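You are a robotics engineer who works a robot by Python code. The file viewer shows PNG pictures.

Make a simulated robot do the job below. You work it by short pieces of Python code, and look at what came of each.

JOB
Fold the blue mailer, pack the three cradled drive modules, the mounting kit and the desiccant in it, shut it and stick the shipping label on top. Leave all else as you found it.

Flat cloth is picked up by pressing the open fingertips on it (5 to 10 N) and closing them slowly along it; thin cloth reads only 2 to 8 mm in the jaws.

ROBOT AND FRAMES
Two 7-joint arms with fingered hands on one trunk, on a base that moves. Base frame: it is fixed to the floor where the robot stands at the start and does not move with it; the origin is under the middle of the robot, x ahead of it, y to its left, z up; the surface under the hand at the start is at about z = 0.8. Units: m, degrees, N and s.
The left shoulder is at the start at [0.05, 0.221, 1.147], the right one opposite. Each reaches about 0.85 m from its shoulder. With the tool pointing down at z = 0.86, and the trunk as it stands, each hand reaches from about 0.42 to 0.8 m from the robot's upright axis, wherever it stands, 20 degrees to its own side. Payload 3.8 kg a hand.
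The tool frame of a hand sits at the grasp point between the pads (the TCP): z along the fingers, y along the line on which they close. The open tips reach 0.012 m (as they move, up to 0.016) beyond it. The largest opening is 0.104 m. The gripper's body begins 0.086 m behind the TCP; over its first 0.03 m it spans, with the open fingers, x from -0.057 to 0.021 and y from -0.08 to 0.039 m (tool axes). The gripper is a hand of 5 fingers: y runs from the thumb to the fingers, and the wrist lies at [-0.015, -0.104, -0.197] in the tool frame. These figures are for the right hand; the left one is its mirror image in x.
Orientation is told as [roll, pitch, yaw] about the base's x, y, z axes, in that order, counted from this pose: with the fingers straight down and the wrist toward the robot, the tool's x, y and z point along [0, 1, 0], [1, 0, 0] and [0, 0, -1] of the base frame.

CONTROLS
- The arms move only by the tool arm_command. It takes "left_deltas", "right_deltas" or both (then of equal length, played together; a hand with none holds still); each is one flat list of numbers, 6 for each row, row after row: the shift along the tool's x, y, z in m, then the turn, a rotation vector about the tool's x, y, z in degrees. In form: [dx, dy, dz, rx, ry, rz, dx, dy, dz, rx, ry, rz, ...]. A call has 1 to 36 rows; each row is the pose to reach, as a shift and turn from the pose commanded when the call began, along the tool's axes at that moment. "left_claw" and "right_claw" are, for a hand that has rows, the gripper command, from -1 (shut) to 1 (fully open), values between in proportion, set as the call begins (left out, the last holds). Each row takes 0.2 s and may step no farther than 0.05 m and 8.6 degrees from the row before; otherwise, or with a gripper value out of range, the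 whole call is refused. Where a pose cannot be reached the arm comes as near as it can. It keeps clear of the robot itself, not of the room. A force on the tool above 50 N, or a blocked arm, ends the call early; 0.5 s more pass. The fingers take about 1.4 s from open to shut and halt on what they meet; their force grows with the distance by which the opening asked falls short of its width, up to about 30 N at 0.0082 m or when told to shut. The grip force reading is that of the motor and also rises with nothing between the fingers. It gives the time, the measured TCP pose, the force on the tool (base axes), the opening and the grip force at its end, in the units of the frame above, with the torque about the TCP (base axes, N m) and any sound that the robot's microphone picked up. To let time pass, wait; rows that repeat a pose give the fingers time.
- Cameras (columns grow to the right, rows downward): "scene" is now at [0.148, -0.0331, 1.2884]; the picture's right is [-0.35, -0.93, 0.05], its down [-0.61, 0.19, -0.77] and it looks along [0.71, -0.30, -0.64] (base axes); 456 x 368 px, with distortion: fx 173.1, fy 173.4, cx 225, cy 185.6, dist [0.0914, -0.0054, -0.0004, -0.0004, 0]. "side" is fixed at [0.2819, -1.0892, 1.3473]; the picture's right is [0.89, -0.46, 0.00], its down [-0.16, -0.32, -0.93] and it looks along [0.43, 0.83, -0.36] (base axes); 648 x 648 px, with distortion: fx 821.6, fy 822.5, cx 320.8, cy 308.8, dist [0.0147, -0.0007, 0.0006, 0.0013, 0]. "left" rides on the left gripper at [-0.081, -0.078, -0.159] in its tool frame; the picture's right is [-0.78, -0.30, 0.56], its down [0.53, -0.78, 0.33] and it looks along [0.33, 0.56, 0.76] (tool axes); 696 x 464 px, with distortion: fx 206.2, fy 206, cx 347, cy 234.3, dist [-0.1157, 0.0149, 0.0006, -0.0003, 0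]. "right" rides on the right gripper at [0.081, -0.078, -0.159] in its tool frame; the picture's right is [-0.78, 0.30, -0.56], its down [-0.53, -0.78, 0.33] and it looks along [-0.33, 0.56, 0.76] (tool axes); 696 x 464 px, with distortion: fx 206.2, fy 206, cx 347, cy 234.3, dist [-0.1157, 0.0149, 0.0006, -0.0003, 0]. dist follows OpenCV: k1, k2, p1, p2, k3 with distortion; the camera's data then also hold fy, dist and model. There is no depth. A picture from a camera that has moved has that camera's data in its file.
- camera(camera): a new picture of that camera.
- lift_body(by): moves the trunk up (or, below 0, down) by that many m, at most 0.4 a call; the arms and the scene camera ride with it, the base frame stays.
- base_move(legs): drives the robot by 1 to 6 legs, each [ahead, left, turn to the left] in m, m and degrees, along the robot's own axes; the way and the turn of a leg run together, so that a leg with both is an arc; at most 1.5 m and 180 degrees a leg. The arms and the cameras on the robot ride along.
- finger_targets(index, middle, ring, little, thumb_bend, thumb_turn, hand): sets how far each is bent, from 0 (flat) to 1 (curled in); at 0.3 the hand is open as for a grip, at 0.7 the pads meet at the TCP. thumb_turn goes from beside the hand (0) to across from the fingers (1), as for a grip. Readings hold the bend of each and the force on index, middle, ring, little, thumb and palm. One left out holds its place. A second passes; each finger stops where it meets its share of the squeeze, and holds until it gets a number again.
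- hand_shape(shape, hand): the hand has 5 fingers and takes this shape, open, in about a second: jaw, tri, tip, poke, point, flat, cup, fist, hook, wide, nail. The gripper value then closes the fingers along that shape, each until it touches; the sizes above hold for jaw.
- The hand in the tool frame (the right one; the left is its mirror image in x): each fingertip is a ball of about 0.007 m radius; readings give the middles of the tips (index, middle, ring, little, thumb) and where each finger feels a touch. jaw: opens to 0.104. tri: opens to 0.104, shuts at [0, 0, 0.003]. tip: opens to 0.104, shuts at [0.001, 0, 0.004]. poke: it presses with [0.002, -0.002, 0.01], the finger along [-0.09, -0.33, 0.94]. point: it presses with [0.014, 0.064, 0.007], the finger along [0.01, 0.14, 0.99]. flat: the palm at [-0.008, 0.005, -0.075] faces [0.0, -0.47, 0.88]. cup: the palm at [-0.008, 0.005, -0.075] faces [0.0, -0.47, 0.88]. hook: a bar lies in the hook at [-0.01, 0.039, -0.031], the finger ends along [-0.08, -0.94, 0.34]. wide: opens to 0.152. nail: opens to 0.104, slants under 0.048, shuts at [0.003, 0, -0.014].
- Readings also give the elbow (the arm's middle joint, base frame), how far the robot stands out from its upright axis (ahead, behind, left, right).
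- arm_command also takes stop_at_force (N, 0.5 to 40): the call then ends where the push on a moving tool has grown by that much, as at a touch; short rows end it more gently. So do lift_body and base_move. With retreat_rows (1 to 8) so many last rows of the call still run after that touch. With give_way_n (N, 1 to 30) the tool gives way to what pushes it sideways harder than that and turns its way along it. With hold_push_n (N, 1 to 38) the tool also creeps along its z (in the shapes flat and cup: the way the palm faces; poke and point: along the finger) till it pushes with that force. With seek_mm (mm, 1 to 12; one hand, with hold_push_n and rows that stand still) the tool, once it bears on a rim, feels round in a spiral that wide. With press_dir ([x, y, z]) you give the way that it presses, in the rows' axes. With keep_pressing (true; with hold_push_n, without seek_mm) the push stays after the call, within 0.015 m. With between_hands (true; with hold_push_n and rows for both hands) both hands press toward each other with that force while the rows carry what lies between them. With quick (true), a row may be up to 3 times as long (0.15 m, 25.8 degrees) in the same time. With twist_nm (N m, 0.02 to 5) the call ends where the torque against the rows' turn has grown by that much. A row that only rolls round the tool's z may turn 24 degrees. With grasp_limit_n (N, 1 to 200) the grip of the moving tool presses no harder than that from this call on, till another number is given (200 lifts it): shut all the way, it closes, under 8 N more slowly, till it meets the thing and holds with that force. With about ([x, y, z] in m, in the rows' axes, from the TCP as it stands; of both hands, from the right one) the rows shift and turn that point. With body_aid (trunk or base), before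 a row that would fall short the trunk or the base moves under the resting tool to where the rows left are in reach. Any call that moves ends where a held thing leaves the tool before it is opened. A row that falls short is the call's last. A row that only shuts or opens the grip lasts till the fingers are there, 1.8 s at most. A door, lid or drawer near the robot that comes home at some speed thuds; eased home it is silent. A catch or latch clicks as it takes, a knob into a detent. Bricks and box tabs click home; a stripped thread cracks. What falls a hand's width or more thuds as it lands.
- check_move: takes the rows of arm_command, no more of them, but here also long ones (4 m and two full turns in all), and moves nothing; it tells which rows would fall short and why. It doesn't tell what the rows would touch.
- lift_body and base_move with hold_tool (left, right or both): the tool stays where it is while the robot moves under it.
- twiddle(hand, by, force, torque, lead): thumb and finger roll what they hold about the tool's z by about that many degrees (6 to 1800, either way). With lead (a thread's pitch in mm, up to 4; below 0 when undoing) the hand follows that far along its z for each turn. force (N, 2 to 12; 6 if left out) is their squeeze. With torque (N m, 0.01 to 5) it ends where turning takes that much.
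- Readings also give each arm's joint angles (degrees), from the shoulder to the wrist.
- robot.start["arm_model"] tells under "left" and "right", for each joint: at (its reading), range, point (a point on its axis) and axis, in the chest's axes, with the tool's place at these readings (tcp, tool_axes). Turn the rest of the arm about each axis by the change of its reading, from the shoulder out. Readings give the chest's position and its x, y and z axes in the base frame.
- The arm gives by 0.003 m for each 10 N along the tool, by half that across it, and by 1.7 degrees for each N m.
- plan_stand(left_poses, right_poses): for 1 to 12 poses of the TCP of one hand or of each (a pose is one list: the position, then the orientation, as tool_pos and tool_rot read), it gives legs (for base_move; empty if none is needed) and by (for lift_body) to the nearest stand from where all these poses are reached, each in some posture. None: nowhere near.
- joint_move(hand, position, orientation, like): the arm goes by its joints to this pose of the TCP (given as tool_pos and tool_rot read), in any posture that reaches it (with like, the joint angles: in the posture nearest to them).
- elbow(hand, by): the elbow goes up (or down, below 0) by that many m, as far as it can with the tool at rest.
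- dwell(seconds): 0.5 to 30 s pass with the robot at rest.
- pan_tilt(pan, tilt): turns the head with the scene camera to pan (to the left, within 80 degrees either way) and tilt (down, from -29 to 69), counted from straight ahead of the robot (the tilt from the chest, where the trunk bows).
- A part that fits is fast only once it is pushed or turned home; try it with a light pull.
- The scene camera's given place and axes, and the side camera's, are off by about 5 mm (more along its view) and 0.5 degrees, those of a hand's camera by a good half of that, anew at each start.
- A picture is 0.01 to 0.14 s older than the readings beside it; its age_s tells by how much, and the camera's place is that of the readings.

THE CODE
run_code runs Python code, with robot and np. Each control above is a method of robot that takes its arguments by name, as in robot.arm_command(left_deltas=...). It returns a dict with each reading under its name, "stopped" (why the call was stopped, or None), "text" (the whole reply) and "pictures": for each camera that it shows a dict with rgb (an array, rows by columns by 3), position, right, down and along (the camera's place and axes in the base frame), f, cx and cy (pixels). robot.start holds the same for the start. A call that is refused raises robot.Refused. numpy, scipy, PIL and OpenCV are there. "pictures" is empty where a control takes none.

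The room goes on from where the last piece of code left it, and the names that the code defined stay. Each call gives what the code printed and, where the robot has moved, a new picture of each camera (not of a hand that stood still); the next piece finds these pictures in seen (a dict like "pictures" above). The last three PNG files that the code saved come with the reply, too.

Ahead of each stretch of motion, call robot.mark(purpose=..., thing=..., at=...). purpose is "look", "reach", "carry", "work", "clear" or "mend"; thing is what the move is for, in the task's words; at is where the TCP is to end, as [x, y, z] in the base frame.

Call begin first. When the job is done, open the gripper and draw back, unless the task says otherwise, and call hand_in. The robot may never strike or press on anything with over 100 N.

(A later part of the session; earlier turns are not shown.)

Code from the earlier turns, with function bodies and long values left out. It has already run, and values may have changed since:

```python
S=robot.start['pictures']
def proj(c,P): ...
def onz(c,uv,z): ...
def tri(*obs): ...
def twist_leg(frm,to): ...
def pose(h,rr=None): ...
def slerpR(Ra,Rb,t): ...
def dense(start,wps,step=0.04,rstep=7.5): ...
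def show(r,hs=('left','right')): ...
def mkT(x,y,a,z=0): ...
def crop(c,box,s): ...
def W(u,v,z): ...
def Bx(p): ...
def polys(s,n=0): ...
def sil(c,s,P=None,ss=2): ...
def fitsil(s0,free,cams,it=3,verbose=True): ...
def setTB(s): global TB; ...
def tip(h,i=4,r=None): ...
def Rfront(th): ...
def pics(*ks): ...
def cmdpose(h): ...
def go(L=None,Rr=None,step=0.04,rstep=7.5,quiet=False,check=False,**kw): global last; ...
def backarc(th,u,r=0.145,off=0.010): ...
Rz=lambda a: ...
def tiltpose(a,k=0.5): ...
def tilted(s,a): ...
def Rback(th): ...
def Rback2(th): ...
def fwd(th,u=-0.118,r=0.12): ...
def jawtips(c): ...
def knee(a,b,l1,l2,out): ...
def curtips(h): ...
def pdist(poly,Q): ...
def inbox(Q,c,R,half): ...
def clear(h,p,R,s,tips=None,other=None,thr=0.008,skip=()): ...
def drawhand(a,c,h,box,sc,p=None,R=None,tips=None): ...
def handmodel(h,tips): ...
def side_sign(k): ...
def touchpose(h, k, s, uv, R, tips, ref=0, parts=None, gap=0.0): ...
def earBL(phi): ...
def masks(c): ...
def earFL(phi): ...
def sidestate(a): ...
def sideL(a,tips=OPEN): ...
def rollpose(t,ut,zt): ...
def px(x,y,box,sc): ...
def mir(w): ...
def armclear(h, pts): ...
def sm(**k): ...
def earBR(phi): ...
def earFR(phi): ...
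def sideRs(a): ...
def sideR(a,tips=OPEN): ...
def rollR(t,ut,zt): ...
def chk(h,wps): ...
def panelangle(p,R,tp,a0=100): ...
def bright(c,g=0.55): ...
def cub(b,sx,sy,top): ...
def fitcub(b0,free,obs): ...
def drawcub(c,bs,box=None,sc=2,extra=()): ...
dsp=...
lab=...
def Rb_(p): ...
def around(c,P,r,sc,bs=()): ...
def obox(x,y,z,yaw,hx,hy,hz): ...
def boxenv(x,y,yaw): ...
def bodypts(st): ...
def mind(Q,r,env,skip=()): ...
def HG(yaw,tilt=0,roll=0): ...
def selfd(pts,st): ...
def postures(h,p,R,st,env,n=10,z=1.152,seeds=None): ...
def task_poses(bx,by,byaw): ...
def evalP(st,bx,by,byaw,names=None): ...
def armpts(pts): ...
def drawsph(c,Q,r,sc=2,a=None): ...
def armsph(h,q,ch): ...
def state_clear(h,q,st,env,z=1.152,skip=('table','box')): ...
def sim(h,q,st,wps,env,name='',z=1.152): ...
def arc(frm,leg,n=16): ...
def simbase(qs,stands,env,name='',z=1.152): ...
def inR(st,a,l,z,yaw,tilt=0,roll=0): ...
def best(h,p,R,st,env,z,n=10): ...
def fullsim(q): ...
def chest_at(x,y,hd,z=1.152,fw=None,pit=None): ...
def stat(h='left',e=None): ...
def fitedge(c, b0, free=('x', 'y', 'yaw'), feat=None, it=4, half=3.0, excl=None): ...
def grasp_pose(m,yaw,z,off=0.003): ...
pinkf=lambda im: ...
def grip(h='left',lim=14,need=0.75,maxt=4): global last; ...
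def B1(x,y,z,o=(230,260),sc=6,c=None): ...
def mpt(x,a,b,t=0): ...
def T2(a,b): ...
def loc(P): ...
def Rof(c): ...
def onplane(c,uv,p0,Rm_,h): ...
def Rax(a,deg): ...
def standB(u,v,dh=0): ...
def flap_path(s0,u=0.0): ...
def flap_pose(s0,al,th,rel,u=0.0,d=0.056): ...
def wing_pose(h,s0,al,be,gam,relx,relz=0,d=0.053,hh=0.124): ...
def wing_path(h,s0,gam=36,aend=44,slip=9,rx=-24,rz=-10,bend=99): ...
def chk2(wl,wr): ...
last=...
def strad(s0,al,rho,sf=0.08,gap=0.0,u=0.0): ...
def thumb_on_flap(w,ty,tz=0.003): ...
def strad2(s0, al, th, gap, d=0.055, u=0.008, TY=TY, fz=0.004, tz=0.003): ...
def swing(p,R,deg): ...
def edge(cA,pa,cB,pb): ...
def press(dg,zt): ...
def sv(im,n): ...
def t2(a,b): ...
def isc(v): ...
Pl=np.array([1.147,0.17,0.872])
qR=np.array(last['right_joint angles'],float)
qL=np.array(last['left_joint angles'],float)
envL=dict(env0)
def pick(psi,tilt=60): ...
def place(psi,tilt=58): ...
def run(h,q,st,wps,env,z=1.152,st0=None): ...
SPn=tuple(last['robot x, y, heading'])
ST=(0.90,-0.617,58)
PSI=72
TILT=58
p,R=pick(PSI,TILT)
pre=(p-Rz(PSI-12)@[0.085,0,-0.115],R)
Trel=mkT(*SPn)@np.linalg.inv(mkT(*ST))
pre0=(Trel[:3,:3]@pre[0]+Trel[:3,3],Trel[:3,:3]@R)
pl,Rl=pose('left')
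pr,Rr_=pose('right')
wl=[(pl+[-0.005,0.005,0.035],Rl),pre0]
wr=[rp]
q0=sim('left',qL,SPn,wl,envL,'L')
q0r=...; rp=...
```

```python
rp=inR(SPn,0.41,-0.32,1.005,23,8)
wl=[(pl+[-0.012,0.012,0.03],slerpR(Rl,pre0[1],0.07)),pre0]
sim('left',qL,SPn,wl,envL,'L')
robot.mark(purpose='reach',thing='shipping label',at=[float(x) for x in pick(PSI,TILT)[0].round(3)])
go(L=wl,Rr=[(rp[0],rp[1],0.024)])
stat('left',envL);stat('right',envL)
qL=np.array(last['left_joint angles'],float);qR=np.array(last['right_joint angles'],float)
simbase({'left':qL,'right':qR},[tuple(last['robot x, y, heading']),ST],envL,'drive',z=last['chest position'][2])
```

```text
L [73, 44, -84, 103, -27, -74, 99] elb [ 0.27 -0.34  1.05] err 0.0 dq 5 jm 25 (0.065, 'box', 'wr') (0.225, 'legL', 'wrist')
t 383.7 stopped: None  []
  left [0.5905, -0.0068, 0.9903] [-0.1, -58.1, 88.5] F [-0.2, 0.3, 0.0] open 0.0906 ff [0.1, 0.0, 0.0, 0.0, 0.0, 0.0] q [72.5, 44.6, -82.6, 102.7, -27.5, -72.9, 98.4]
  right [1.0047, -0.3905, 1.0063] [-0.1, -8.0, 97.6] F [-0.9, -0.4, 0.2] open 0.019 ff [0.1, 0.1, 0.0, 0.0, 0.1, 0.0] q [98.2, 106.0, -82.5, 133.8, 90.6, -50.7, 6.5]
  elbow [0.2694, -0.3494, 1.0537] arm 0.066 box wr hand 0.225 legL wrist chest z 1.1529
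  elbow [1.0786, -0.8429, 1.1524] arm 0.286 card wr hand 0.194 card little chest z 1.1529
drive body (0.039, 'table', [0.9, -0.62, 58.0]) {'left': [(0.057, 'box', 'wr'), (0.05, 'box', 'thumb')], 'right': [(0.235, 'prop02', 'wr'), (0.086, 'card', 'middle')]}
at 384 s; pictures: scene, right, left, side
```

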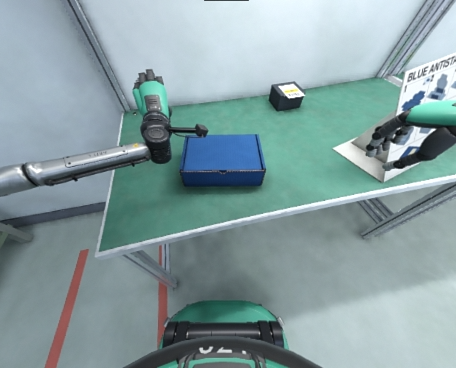

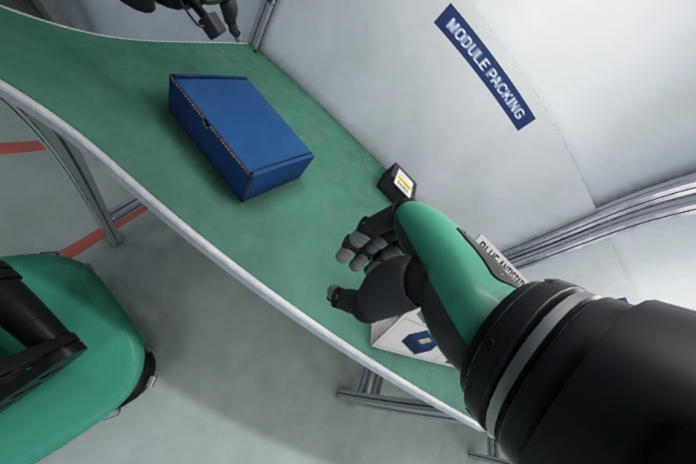

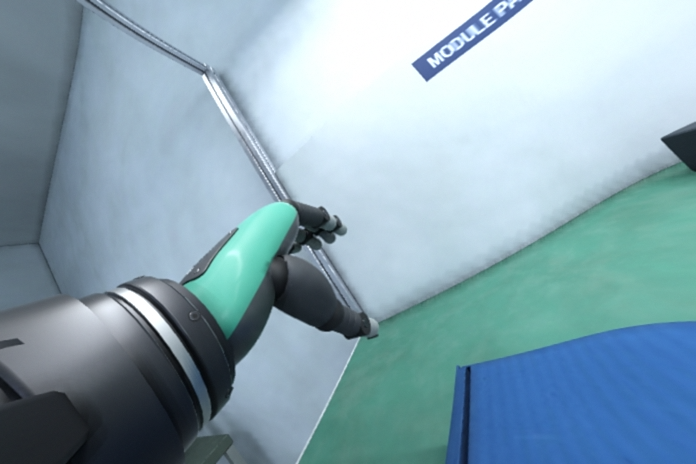

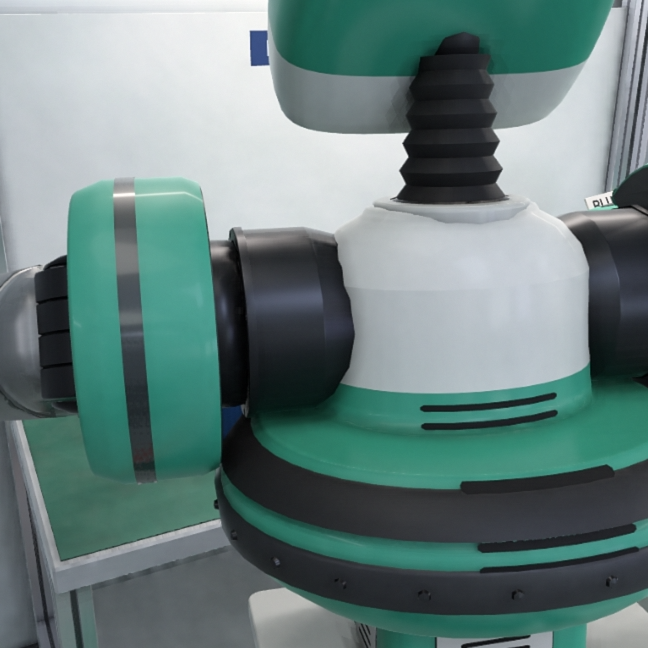

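```python
cLa=seen['left'];cRa=seen['right'];cSa=seen['scene']
last=robot.base_move(legs=[twist_leg(tuple(last['robot x, y, heading']),ST)]);show(last);print(last['robot x, y, heading'])
if last['stopped'] is None:
    last=robot.hand_shape(shape='tri',hand='left');print(last['left_fingertips'],last['left_bend'])
cb=pics('left','scene','right')
sv(crop(cb[0],(0,0,696,464),2),'a.png')
```

```text
t 386.3 stopped: None  []
  left [1.1069, 0.0486, 0.9909] [0.1, -58.1, 71.9] F [0.5, -0.2, -1.2] open 0.0906 ff [0.1, 0.0, 0.1, 0.0, 0.0, 0.1] q [72.5, 44.7, -82.6, 102.7, -27.4, -72.7, 98.4]
  right [1.3974, -0.4376, 1.0048] [-0.1, -8.1, 81.0] F [0.4, 0.2, -0.1] open 0.019 ff [0.1, 0.1, 0.0, 0.0, 0.0, 0.0] q [98.2, 106.0, -82.4, 133.8, 90.6, -50.8, 6.5]
[0.9022, -0.6213, 58.3]
[[-0.0094, 0.0549, 0.0039], [0.0095, 0.0587, 0.0037], [0.0246, -0.007, -0.0488], [0.0374, -0.0109, -0.0566], [0.0005, -0.0587, 0.0016]] [0.32, 0.3, 0.91, 0.93, 0.33, 0.97]
at 387 s; pictures: scene, right, left, side, a.png
```

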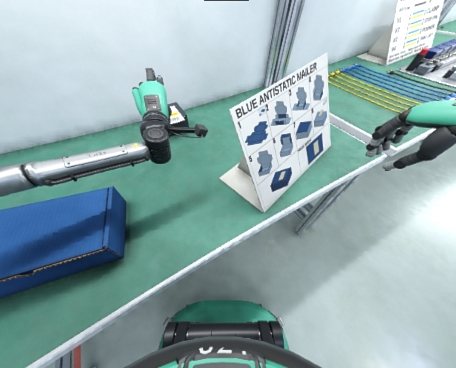

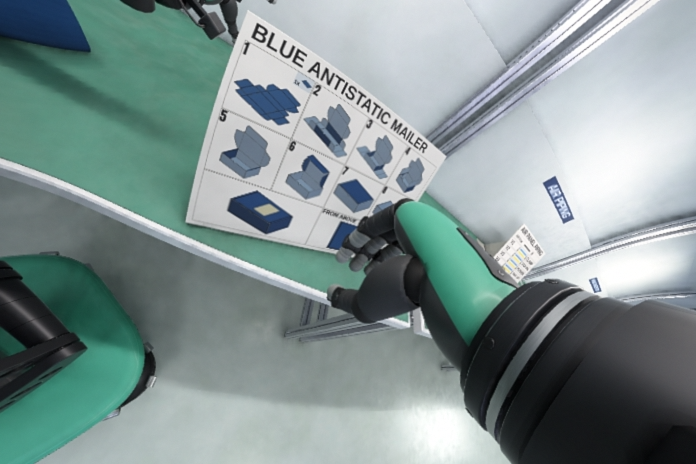

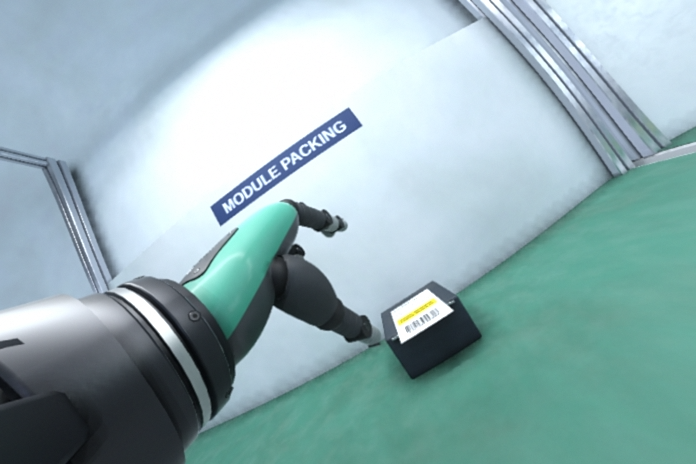

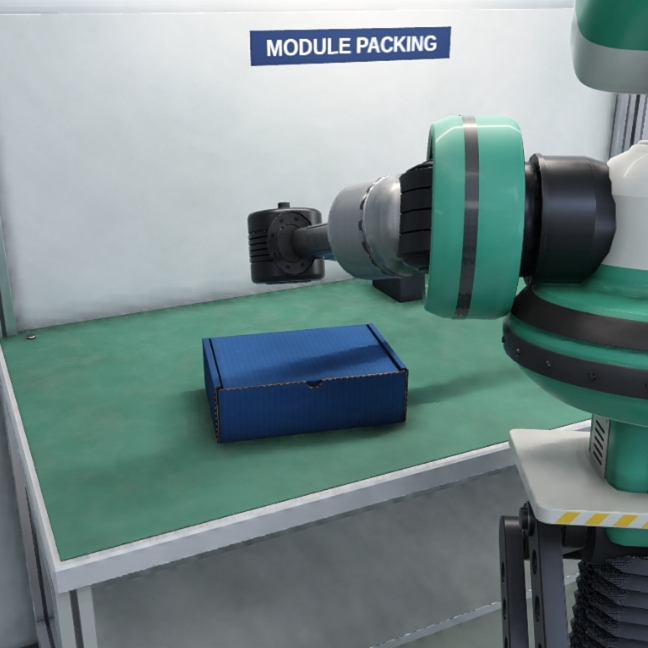

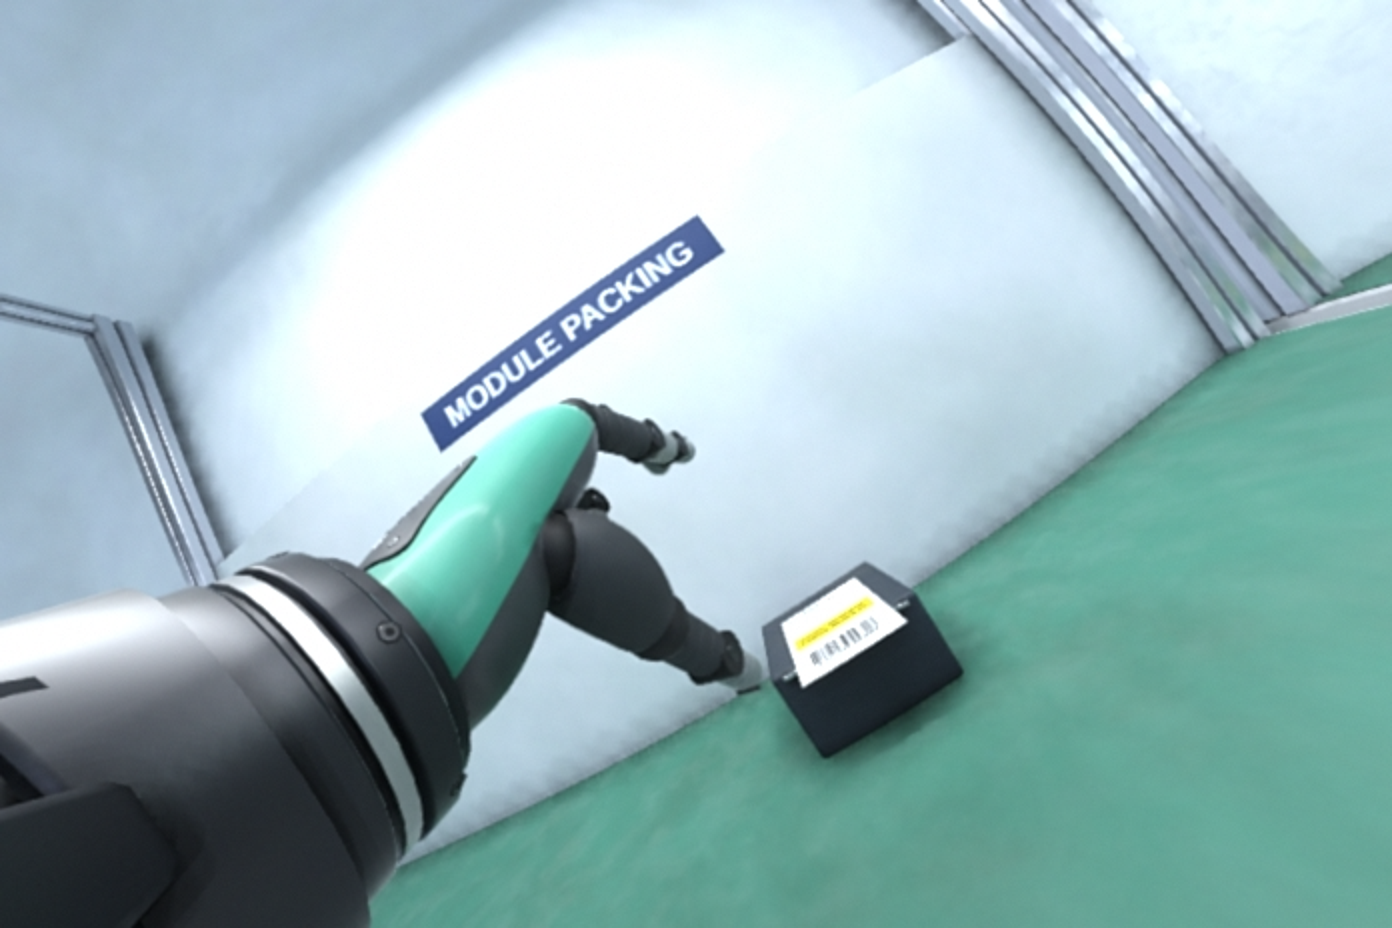

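```python
cLb=cb[0];cSide=pics('side')[0]
sv(crop(cLb,(370,270,495,390),10),'a.png')
sv(drawcub(cLb,[lab,dsp],(370,270,495,390),10),'b.png')
sv(crop(cSide,(190,300,420,460),6),'c.png')
```

```text
at 387 s; pictures: a.png, b.png, c.png
```

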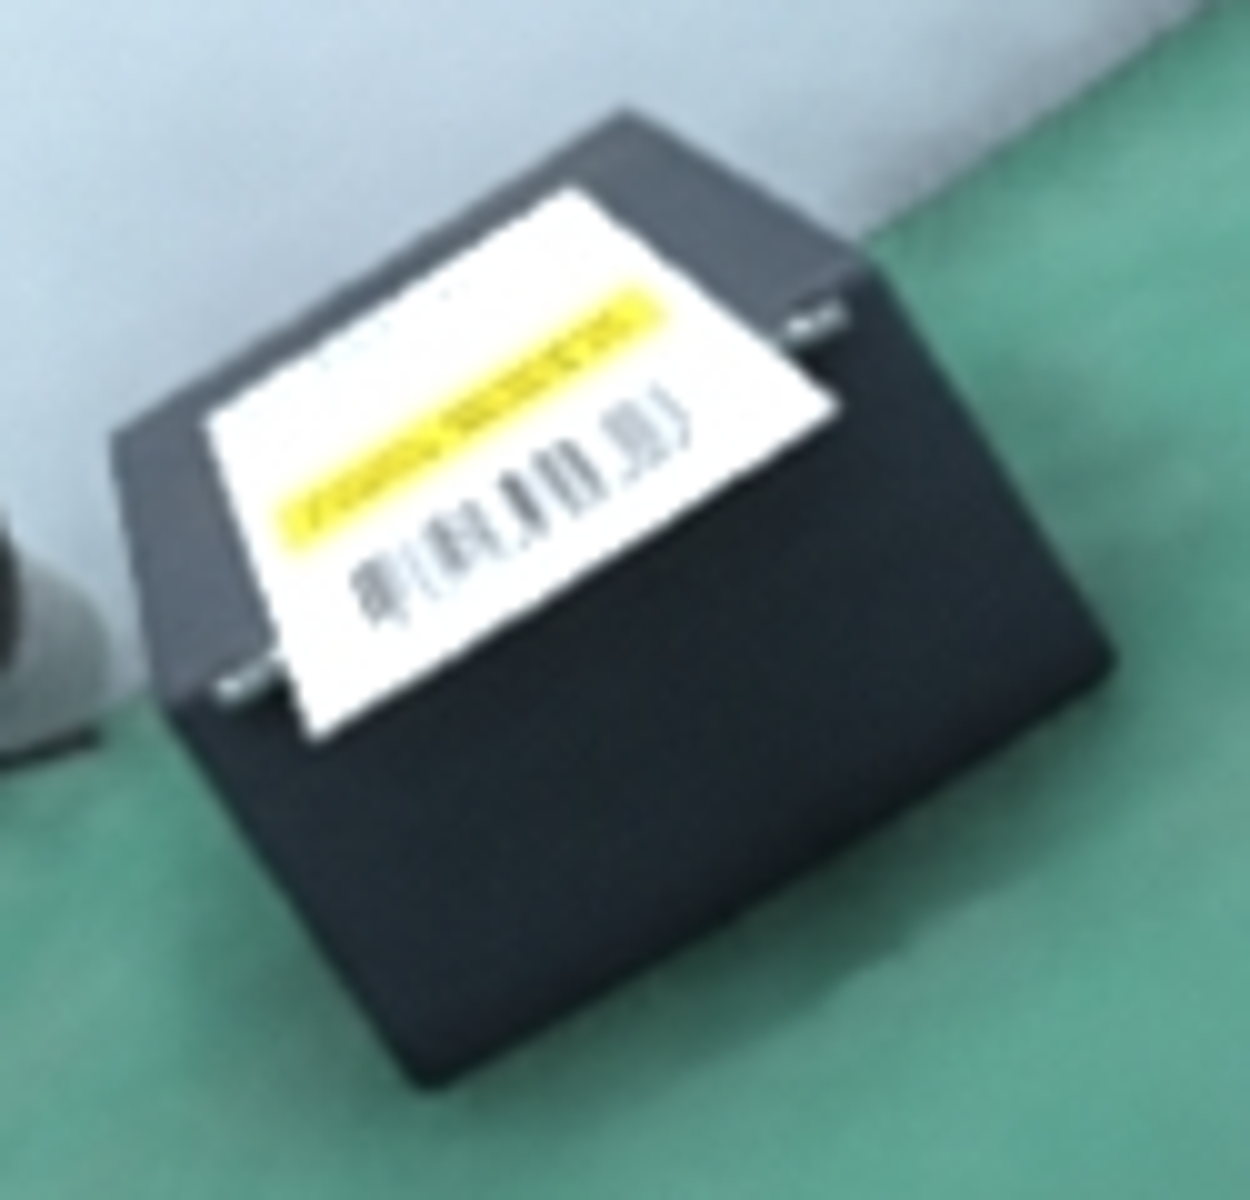

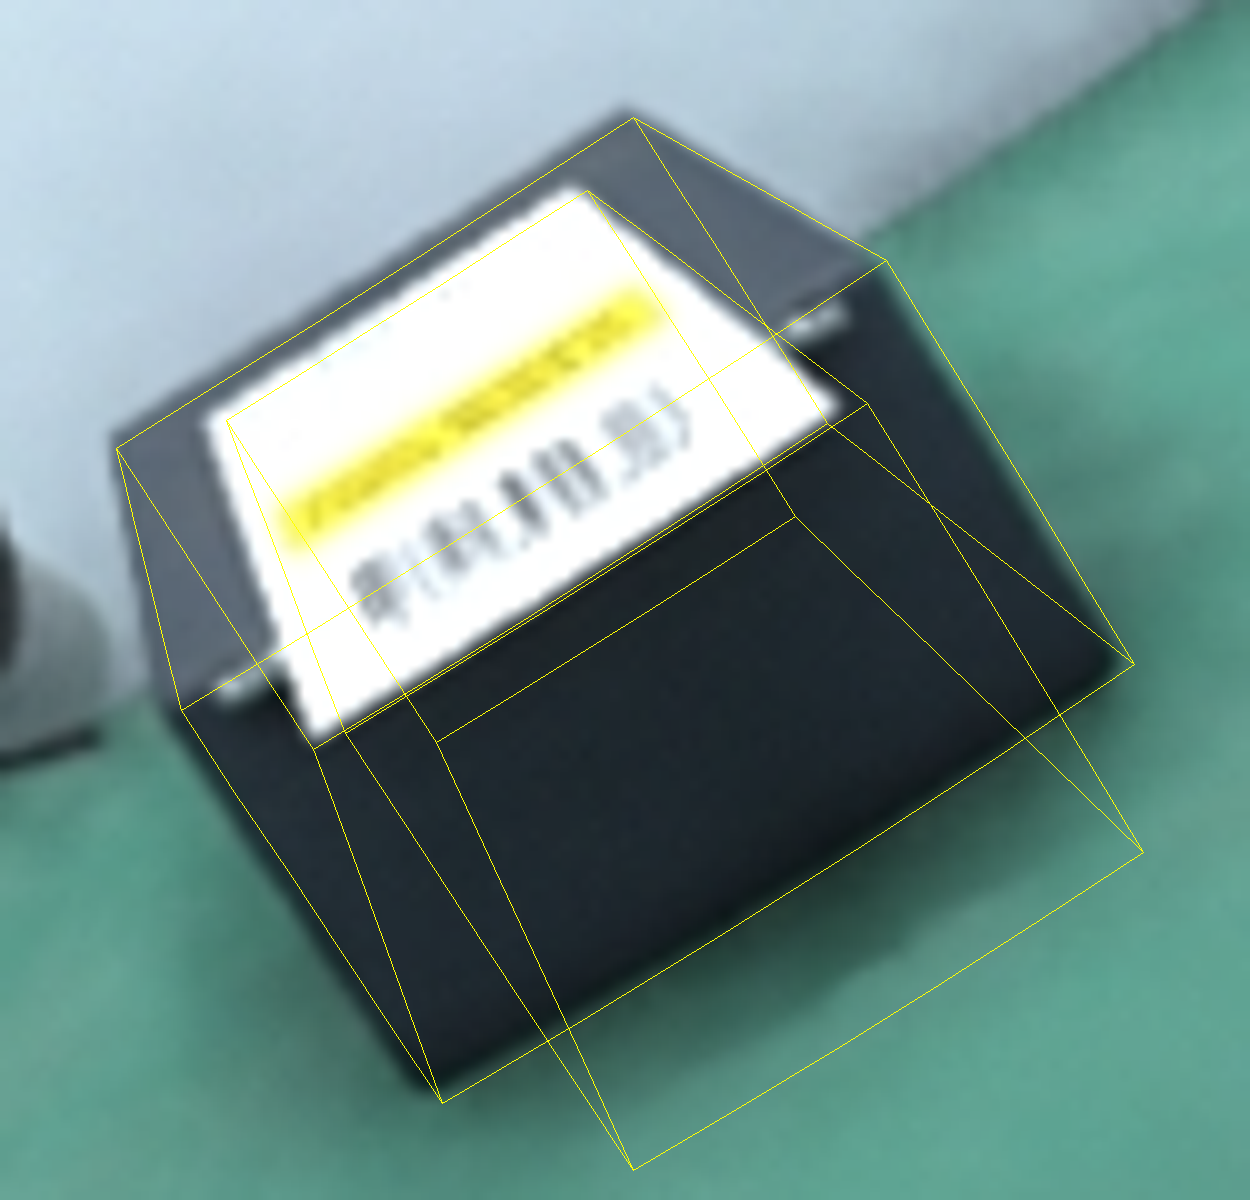

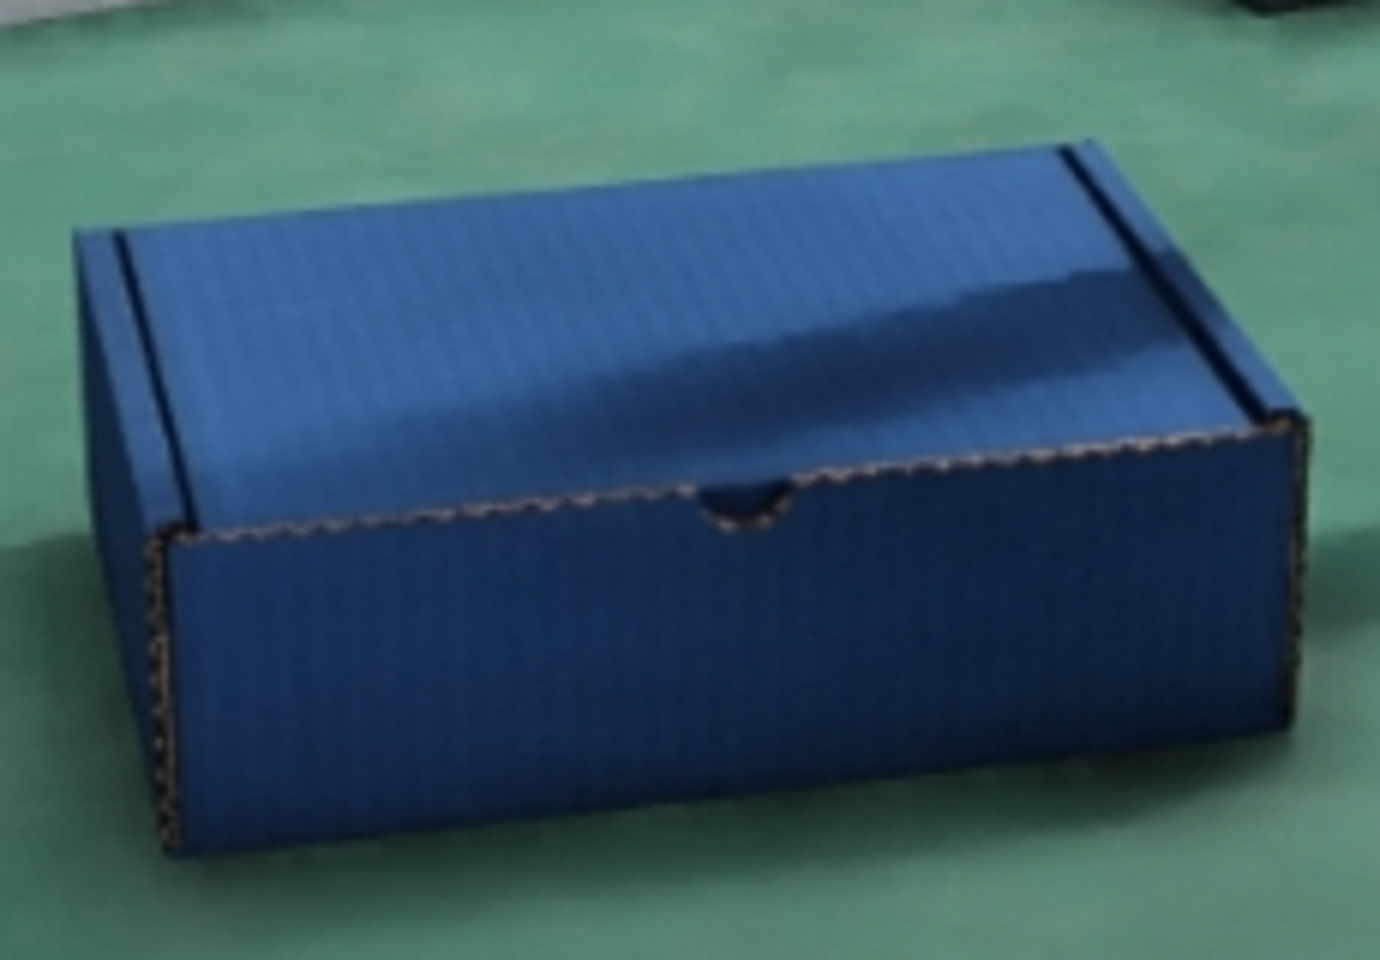

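```python
o=(370,270)
cor={'FL':(312,745),'FR':(840,406),'BR':(571,184),'BL':(205,421)}
for k,v in cor.items(): print(k,onz(cLb,px(*v,o,10),0.8725))
for k,v in {'dFL':(425,1097),'dFR':(1120,662)}.items(): print(k,onz(cLb,px(*v,o,10),0.8))
for k,v in {'barL':(218,697),'barR':(848,312),'tFL':(165,712),'tFR':(878,258)}.items(): print(k,onz(cLb,px(*v,o,10),0.871))
u,w=proj(S['side'],Pl)[0];o2=(int(u-55),int(w-35))
for k,v in {'FL':(655,577),'FR':(1078,497),'BR':(690,308),'BL':(283,362)}.items(): print(k,tri((cLb,px(*cor[k],o,10)),(S['side'],px(*v,o2,12))))
```

```text
FL [1.102  0.1143 0.8725]
FR [1.1814 0.1136 0.8725]
BR [1.1863 0.2351 0.8725]
BL [1.1062 0.2354 0.8725]
dFL [1.0841 0.1471 0.8   ]
dFR [1.2027 0.1442 0.8   ]
barL [1.0919 0.1425 0.871 ]
barR [1.1939 0.1365 0.871 ]
tFL [1.0837 0.1472 0.871 ]
tFR [1.2036 0.1448 0.871 ]
FL (array([1.1026, 0.1095, 0.8737]), [array([0.6, 0.8]), array([-0.2, -0.6])])
FR (array([1.1802, 0.1071, 0.8752]), [array([0.4, 0.3]), array([-0.1, -0.3])])
BR (array([1.1843, 0.2217, 0.8758]), [array([0.5, 0.6]), array([-0.1, -0.7])])
BL (array([1.1068, 0.2244, 0.8758]), [array([0.2, 0.3]), array([-0. , -0.3])])
at 387 s; pictures: none, as the robot has not moved
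```

```python
labyaw=88.2
labfront=np.array([1.1417,0.1125,0.873]);pinch=labfront+Rz(labyaw)@np.array([0.016,0,0])
PP=np.array([0.0,-0.0005,0.0035])
p,R=pick(PSI,TILT);pl,Rl=pose('left')
pg=p-Rz(PSI)@[0.038,0,0]
wl=[(pg+(pl-pg)*0.2,R,0.028),(pg,R,0.013),(pg,R)]
STn=tuple(last['robot x, y, heading']);qL=np.array(last['left_joint angles'],float)
sim('left',qL,STn,wl,envL,'L',z=last['chest position'][2])
go(L=wl,left_claw=-0.3,grasp_limit_n=8)
stat('left',envL);print(last['left_fingertips'])
cLc=pics('left')[0]
sv(crop(cLc,(280,190,460,330),7),'a.png')
```

```text
L [67, 31, -87, 75, -39, -65, 114] elb [ 0.75 -0.2   1.01] err 0.0 dq 6 jm 44 (0.027, 'table', 'wr') (0.047, 'disp', 'middle')
t 389.7 stopped: None  []
  left [1.1311, 0.0904, 0.8748] [-0.1, -58.1, 72.0] F [-0.1, -0.4, 0.3] open 0.0379 ff [0.0, 0.1, 0.0, 0.0, 0.0, 0.0] q [65.7, 32.1, -86.0, 75.8, -39.7, -64.5, 114.1]
  elbow [0.7539, -0.2029, 1.0105] arm 0.026 table wr hand 0.035 disp middle chest z 1.1535
[[-0.0088, 0.0248, 0.004], [0.0083, 0.0261, 0.003], [0.0244, -0.0066, -0.0562], [0.0358, -0.0081, -0.0611], [0.0004, -0.0254, 0.0025]]
at 390 s; pictures: scene, left, side, a.png
```

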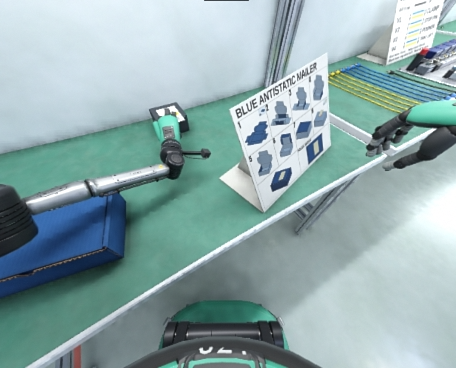

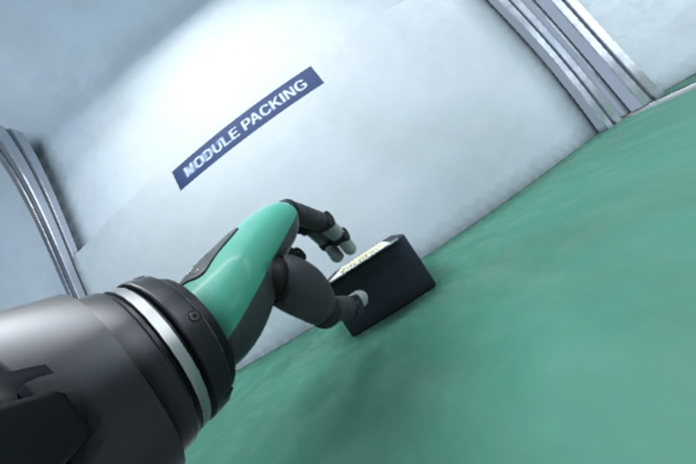

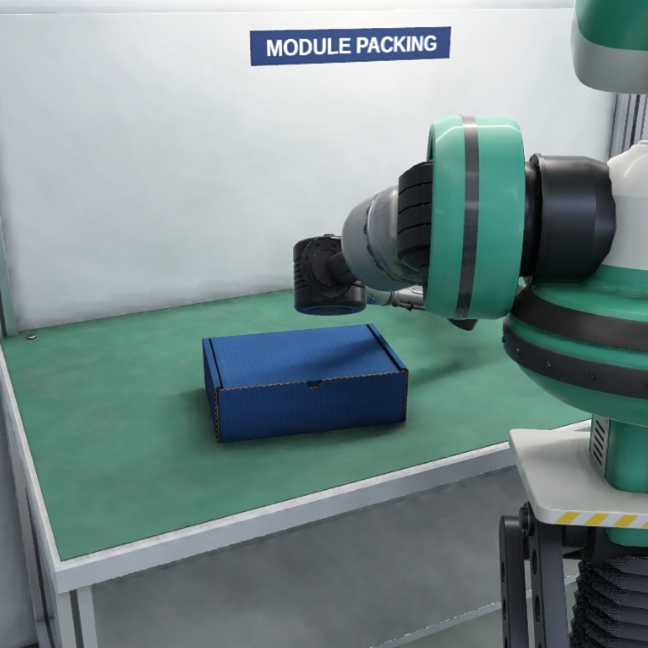

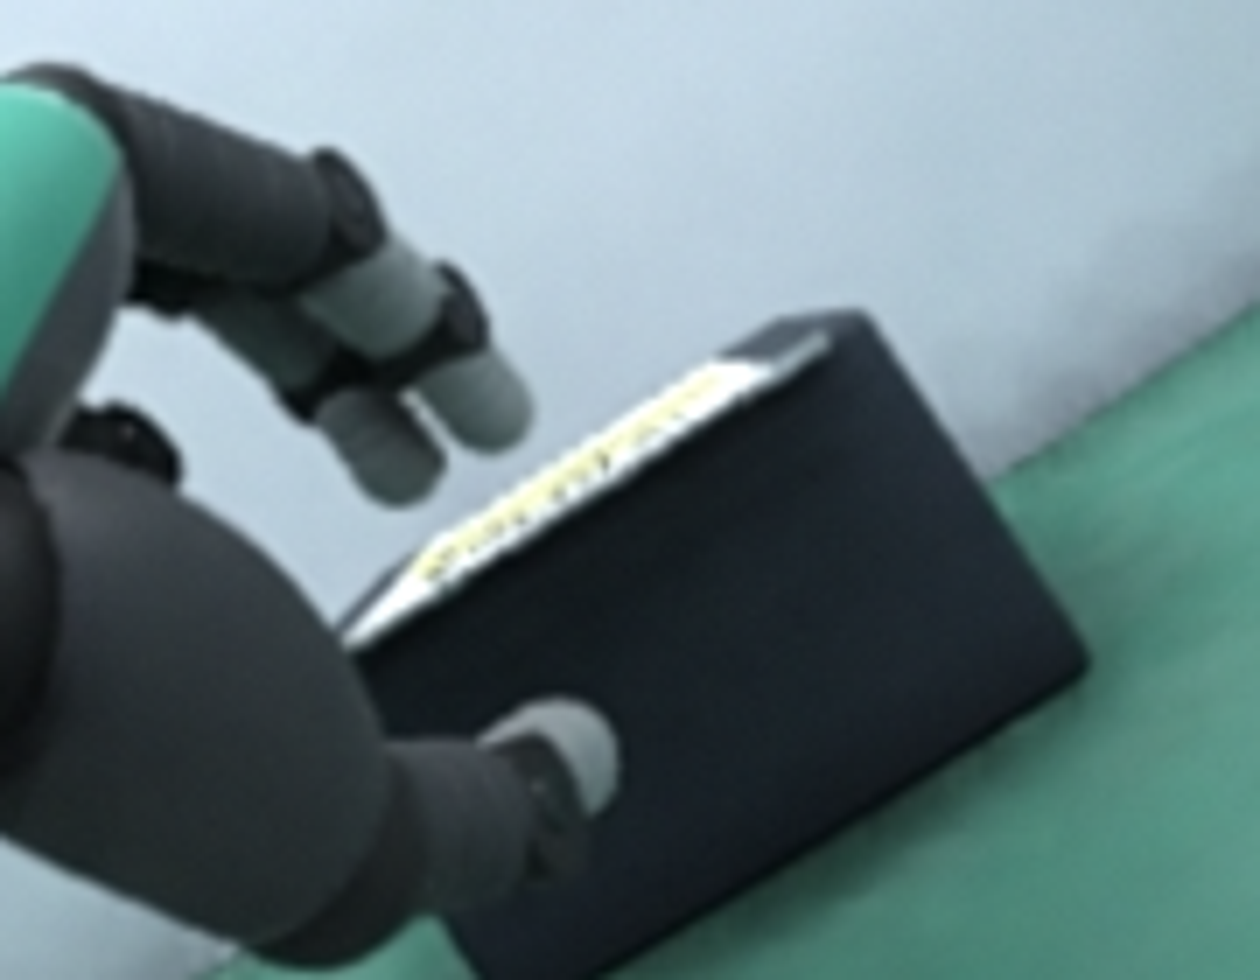

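```python
oc=(280,190)
print('FR',tri((cLb,px(*cor['FR'],o,10)),(cLc,px(772,368,oc,7))))
print('BR',tri((cLb,px(*cor['BR'],o,10)),(cLc,px(712,360,oc,7))))
print('barR',tri((cLb,px(848,312,o,10)),(cLc,px(830,338,oc,7))))
print('dFR bottom',tri((cLb,px(1120,662,o,10)),(cLc,px(1092,662,oc,7))))
print('dFR top',tri((cLb,px(878,258,o,10)),(cLc,px(868,312,oc,7))))
pl,Rl=pose('left');tips=np.array(last['left_fingertips'])@Rl.T+pl
ex=[tips[0],tips[1],tips[4],labfront,labfront+[0.039,-0.001,0],labfront+[-0.039,0.001,0]]
sv(drawcub(cLc,[],(280,190,460,330),7,extra=ex),'a.png');print(tips)
```

```text
FR (array([1.1802, 0.1071, 0.8759]), [array([ 0.1, -0.1]), array([-0.1,  0.1])])
BR (array([1.1849, 0.2256, 0.8759]), [array([ 0., -0.]), array([-0.,  0.])])
barR (array([1.1936, 0.1328, 0.8728]), [array([ 0.3, -0.2]), array([-0.3,  0.3])])
dFR bottom (array([1.2021, 0.1401, 0.8029]), [array([ 0.2, -0.2]), array([-0.3,  0.2])])
dFR top (array([1.2032, 0.1422, 0.8722]), [array([ 0.2, -0.1]), array([-0.2,  0.2])])
[[1.1446 0.1034 0.8937]
 [1.1283 0.1085 0.8954]
 [1.092  0.0493 0.8989]
 [1.0796 0.0481 0.9002]
 [1.1272 0.0798 0.8519]]
at 390 s; pictures: a.png
```

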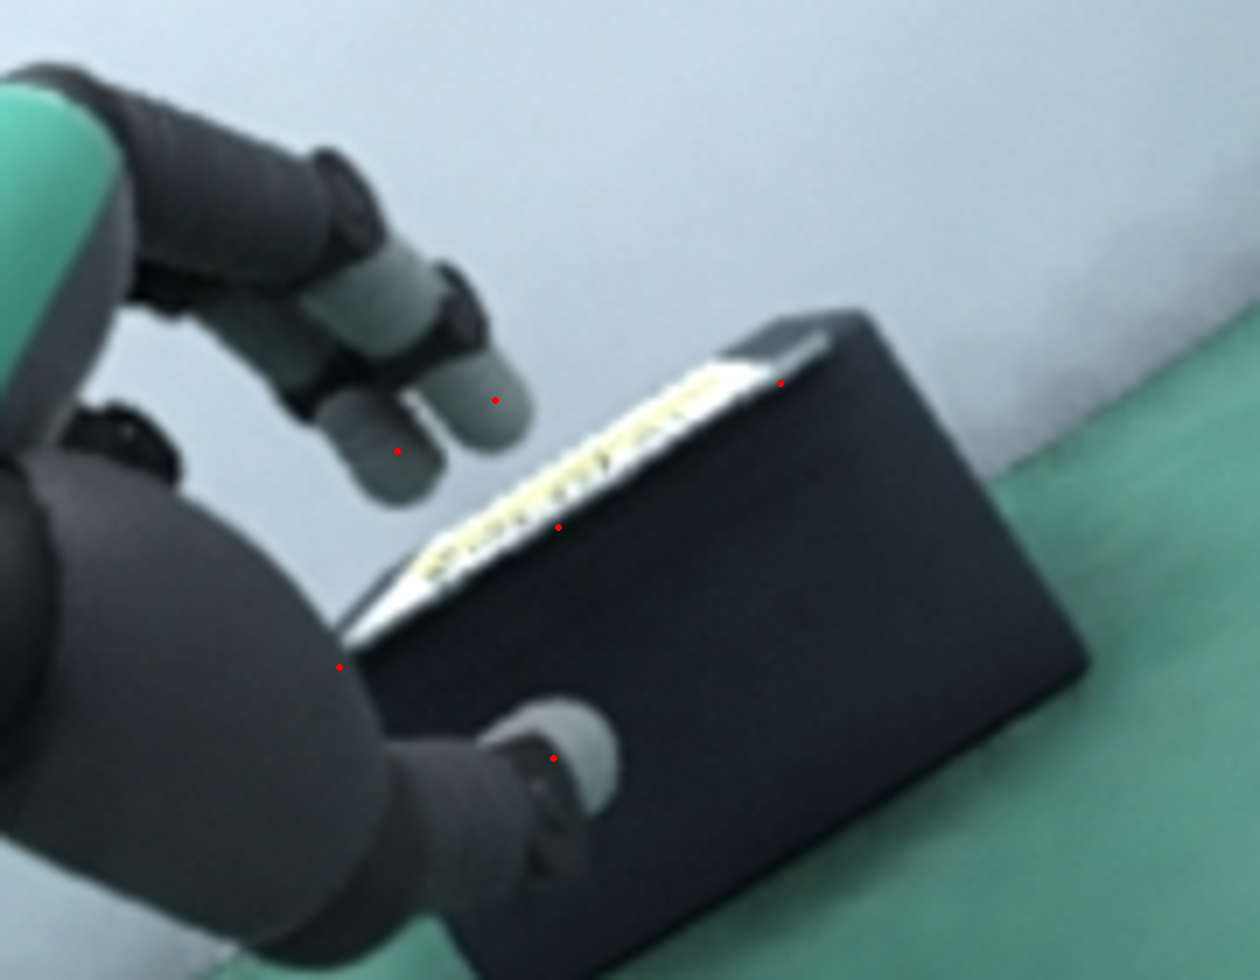

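```python
labfront=np.array([1.1413,0.108,0.8755]);pinch=labfront+Rz(labyaw)@np.array([0.0165,0,0])
p,R=pick(PSI,TILT)
go(L=[(p,R,0.012)],stop_at_force=4)
if last['stopped'] is None:
    grip('left',8,need=0.6,maxt=2)
print(last['left_fingertips'],last['left_ft_torque'])
cLd=pics('left')[0]
sv(crop(cLd,(280,180,460,320),7),'a.png')
```

```text
t 391.5 stopped: None  []
  left [1.1411, 0.1222, 0.879] [-0.1, -58.1, 72.1] F [0.1, 0.3, -0.2] open 0.0382 ff [0.0, 0.1, 0.1, 0.1, 0.1, 0.0] q [68.3, 28.2, -86.5, 66.4, -39.3, -59.5, 116.8]
t 393.8 stopped: None  []
  left [1.1407, 0.1206, 0.8797] [-0.2, -58.5, 72.1] F [-0.5, 1.4, 1.5] open 0.0024 ff [6.5, 3.3, 0.0, 0.1, 7.9, 0.0] q [68.3, 28.3, -86.5, 66.4, -39.5, -59.6, 116.9]
8.2 [[-0.0096, 0.0005, 0.0079], [0.0094, 0.0026, 0.0089], None, None, [-0.0001, -0.0094, -0.0107]]
[[-0.0085, 0.0043, 0.0039], [0.0095, 0.0051, 0.0035], [0.0249, -0.0071, -0.0584], [0.0361, -0.0086, -0.064], [0.0001, -0.01, 0.0024]] [0.18, -0.06, -0.03]
at 394 s; pictures: scene, left, side, a.png
```

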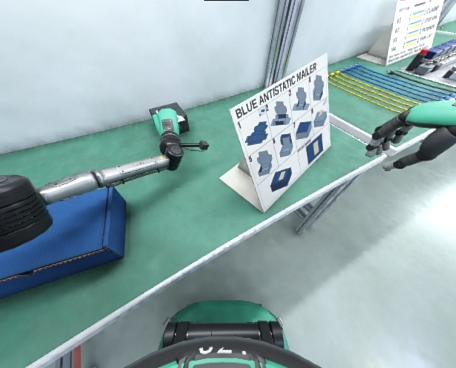

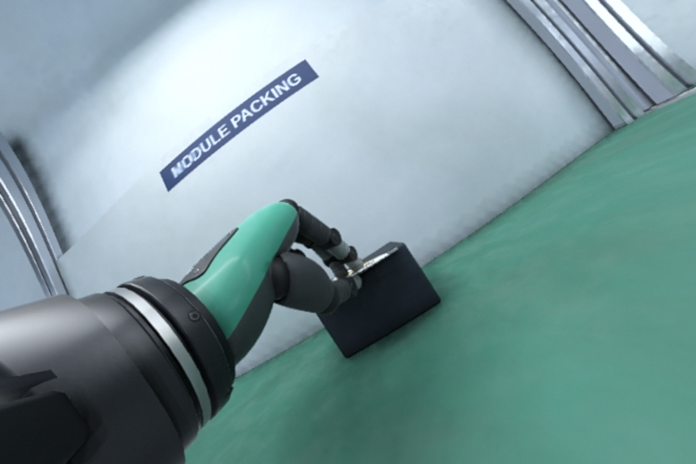

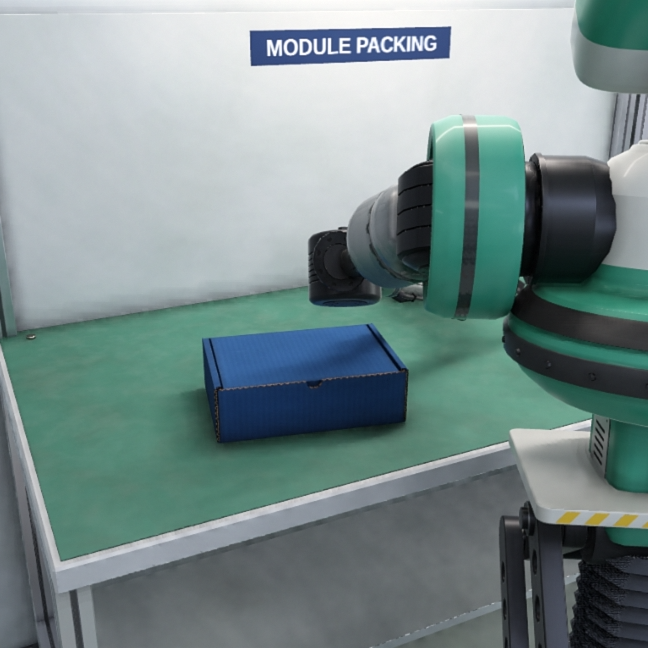

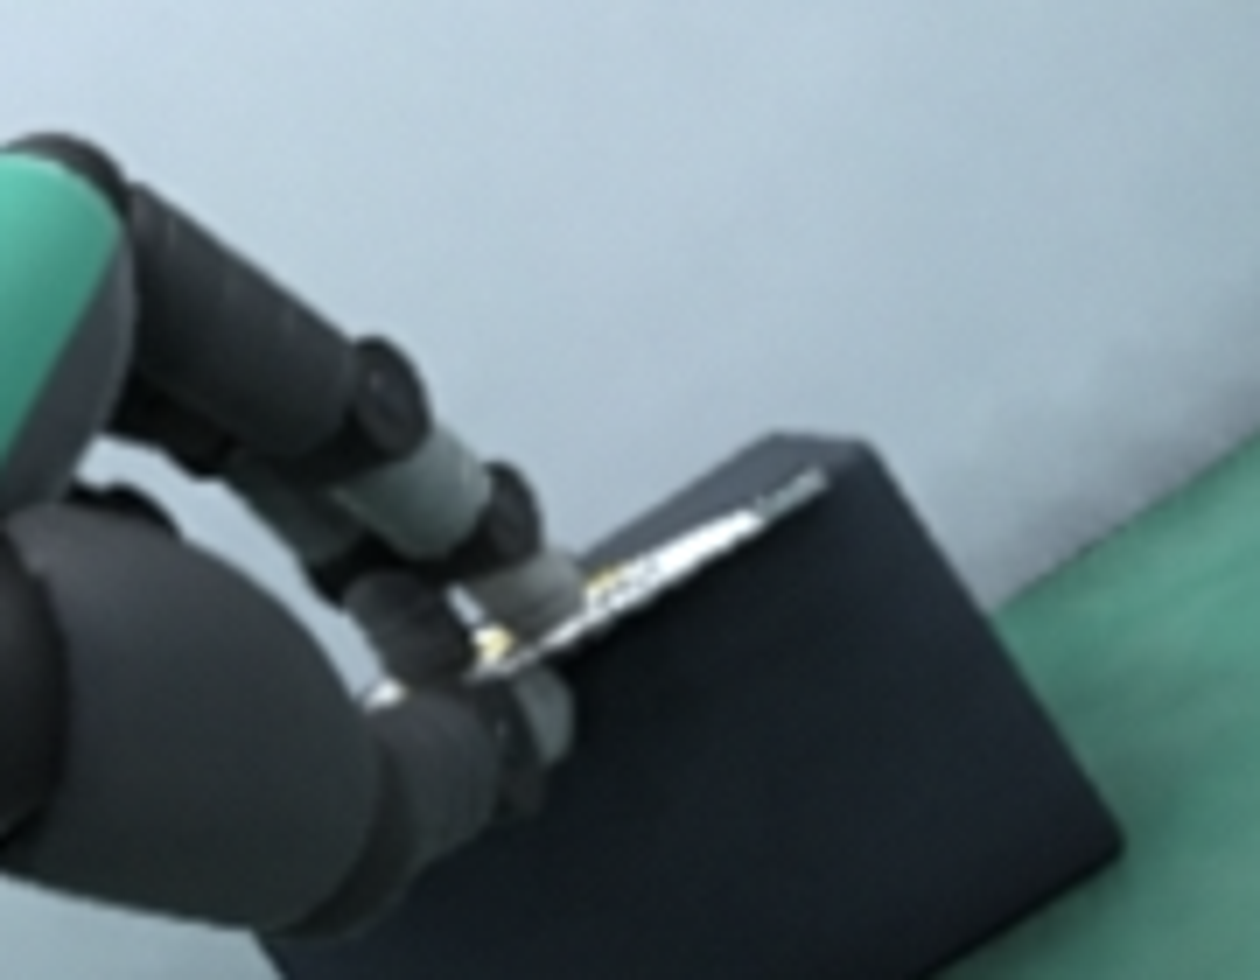

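```python
pl,Rl=pose('left')
robot.mark(purpose='carry',thing='shipping label',at=[float(x) for x in W(0.02,-0.04,0.105).round(3)])
R1=HG(PSI,62)
go(L=[(pl+[-0.002,-0.004,0.012],Rl,0.005),(pl+[-0.008,-0.016,0.05],R1,0.005)],stop_at_force=6)
print(last['left_fingertips'],last['left_ft_torque'],last.get('left_touch'),[l for l in last['text'].split('\n') if 'heard' in l])
cLe=pics('left')[0]
sv(crop(cLe,(280,190,480,390),6),'a.png')
```

```text
t 396.7 stopped: None  []
  left [1.1314, 0.1048, 0.9279] [0.7, -61.3, 71.3] F [-0.5, 0.5, -0.6] open 0.0 ff [2.9, 2.1, 0.1, 0.0, 4.8, 0.1] q [69.2, 34.0, -84.3, 78.3, -38.8, -63.7, 110.9]
[[-0.0073, 0.002, 0.0038], [0.0098, 0.0046, 0.0028], [0.0257, -0.0038, -0.0658], [0.0369, -0.0052, -0.0711], [0.0005, -0.0067, 0.0021]] [0.01, 0.0, -0.02] [[-0.0074, -0.0038, 0.0038], [0.0104, -0.0012, 0.0035], None, None, [-0.0003, -0.0029, 0.0014]] []
at 397 s; pictures: scene, left, side, a.png
```

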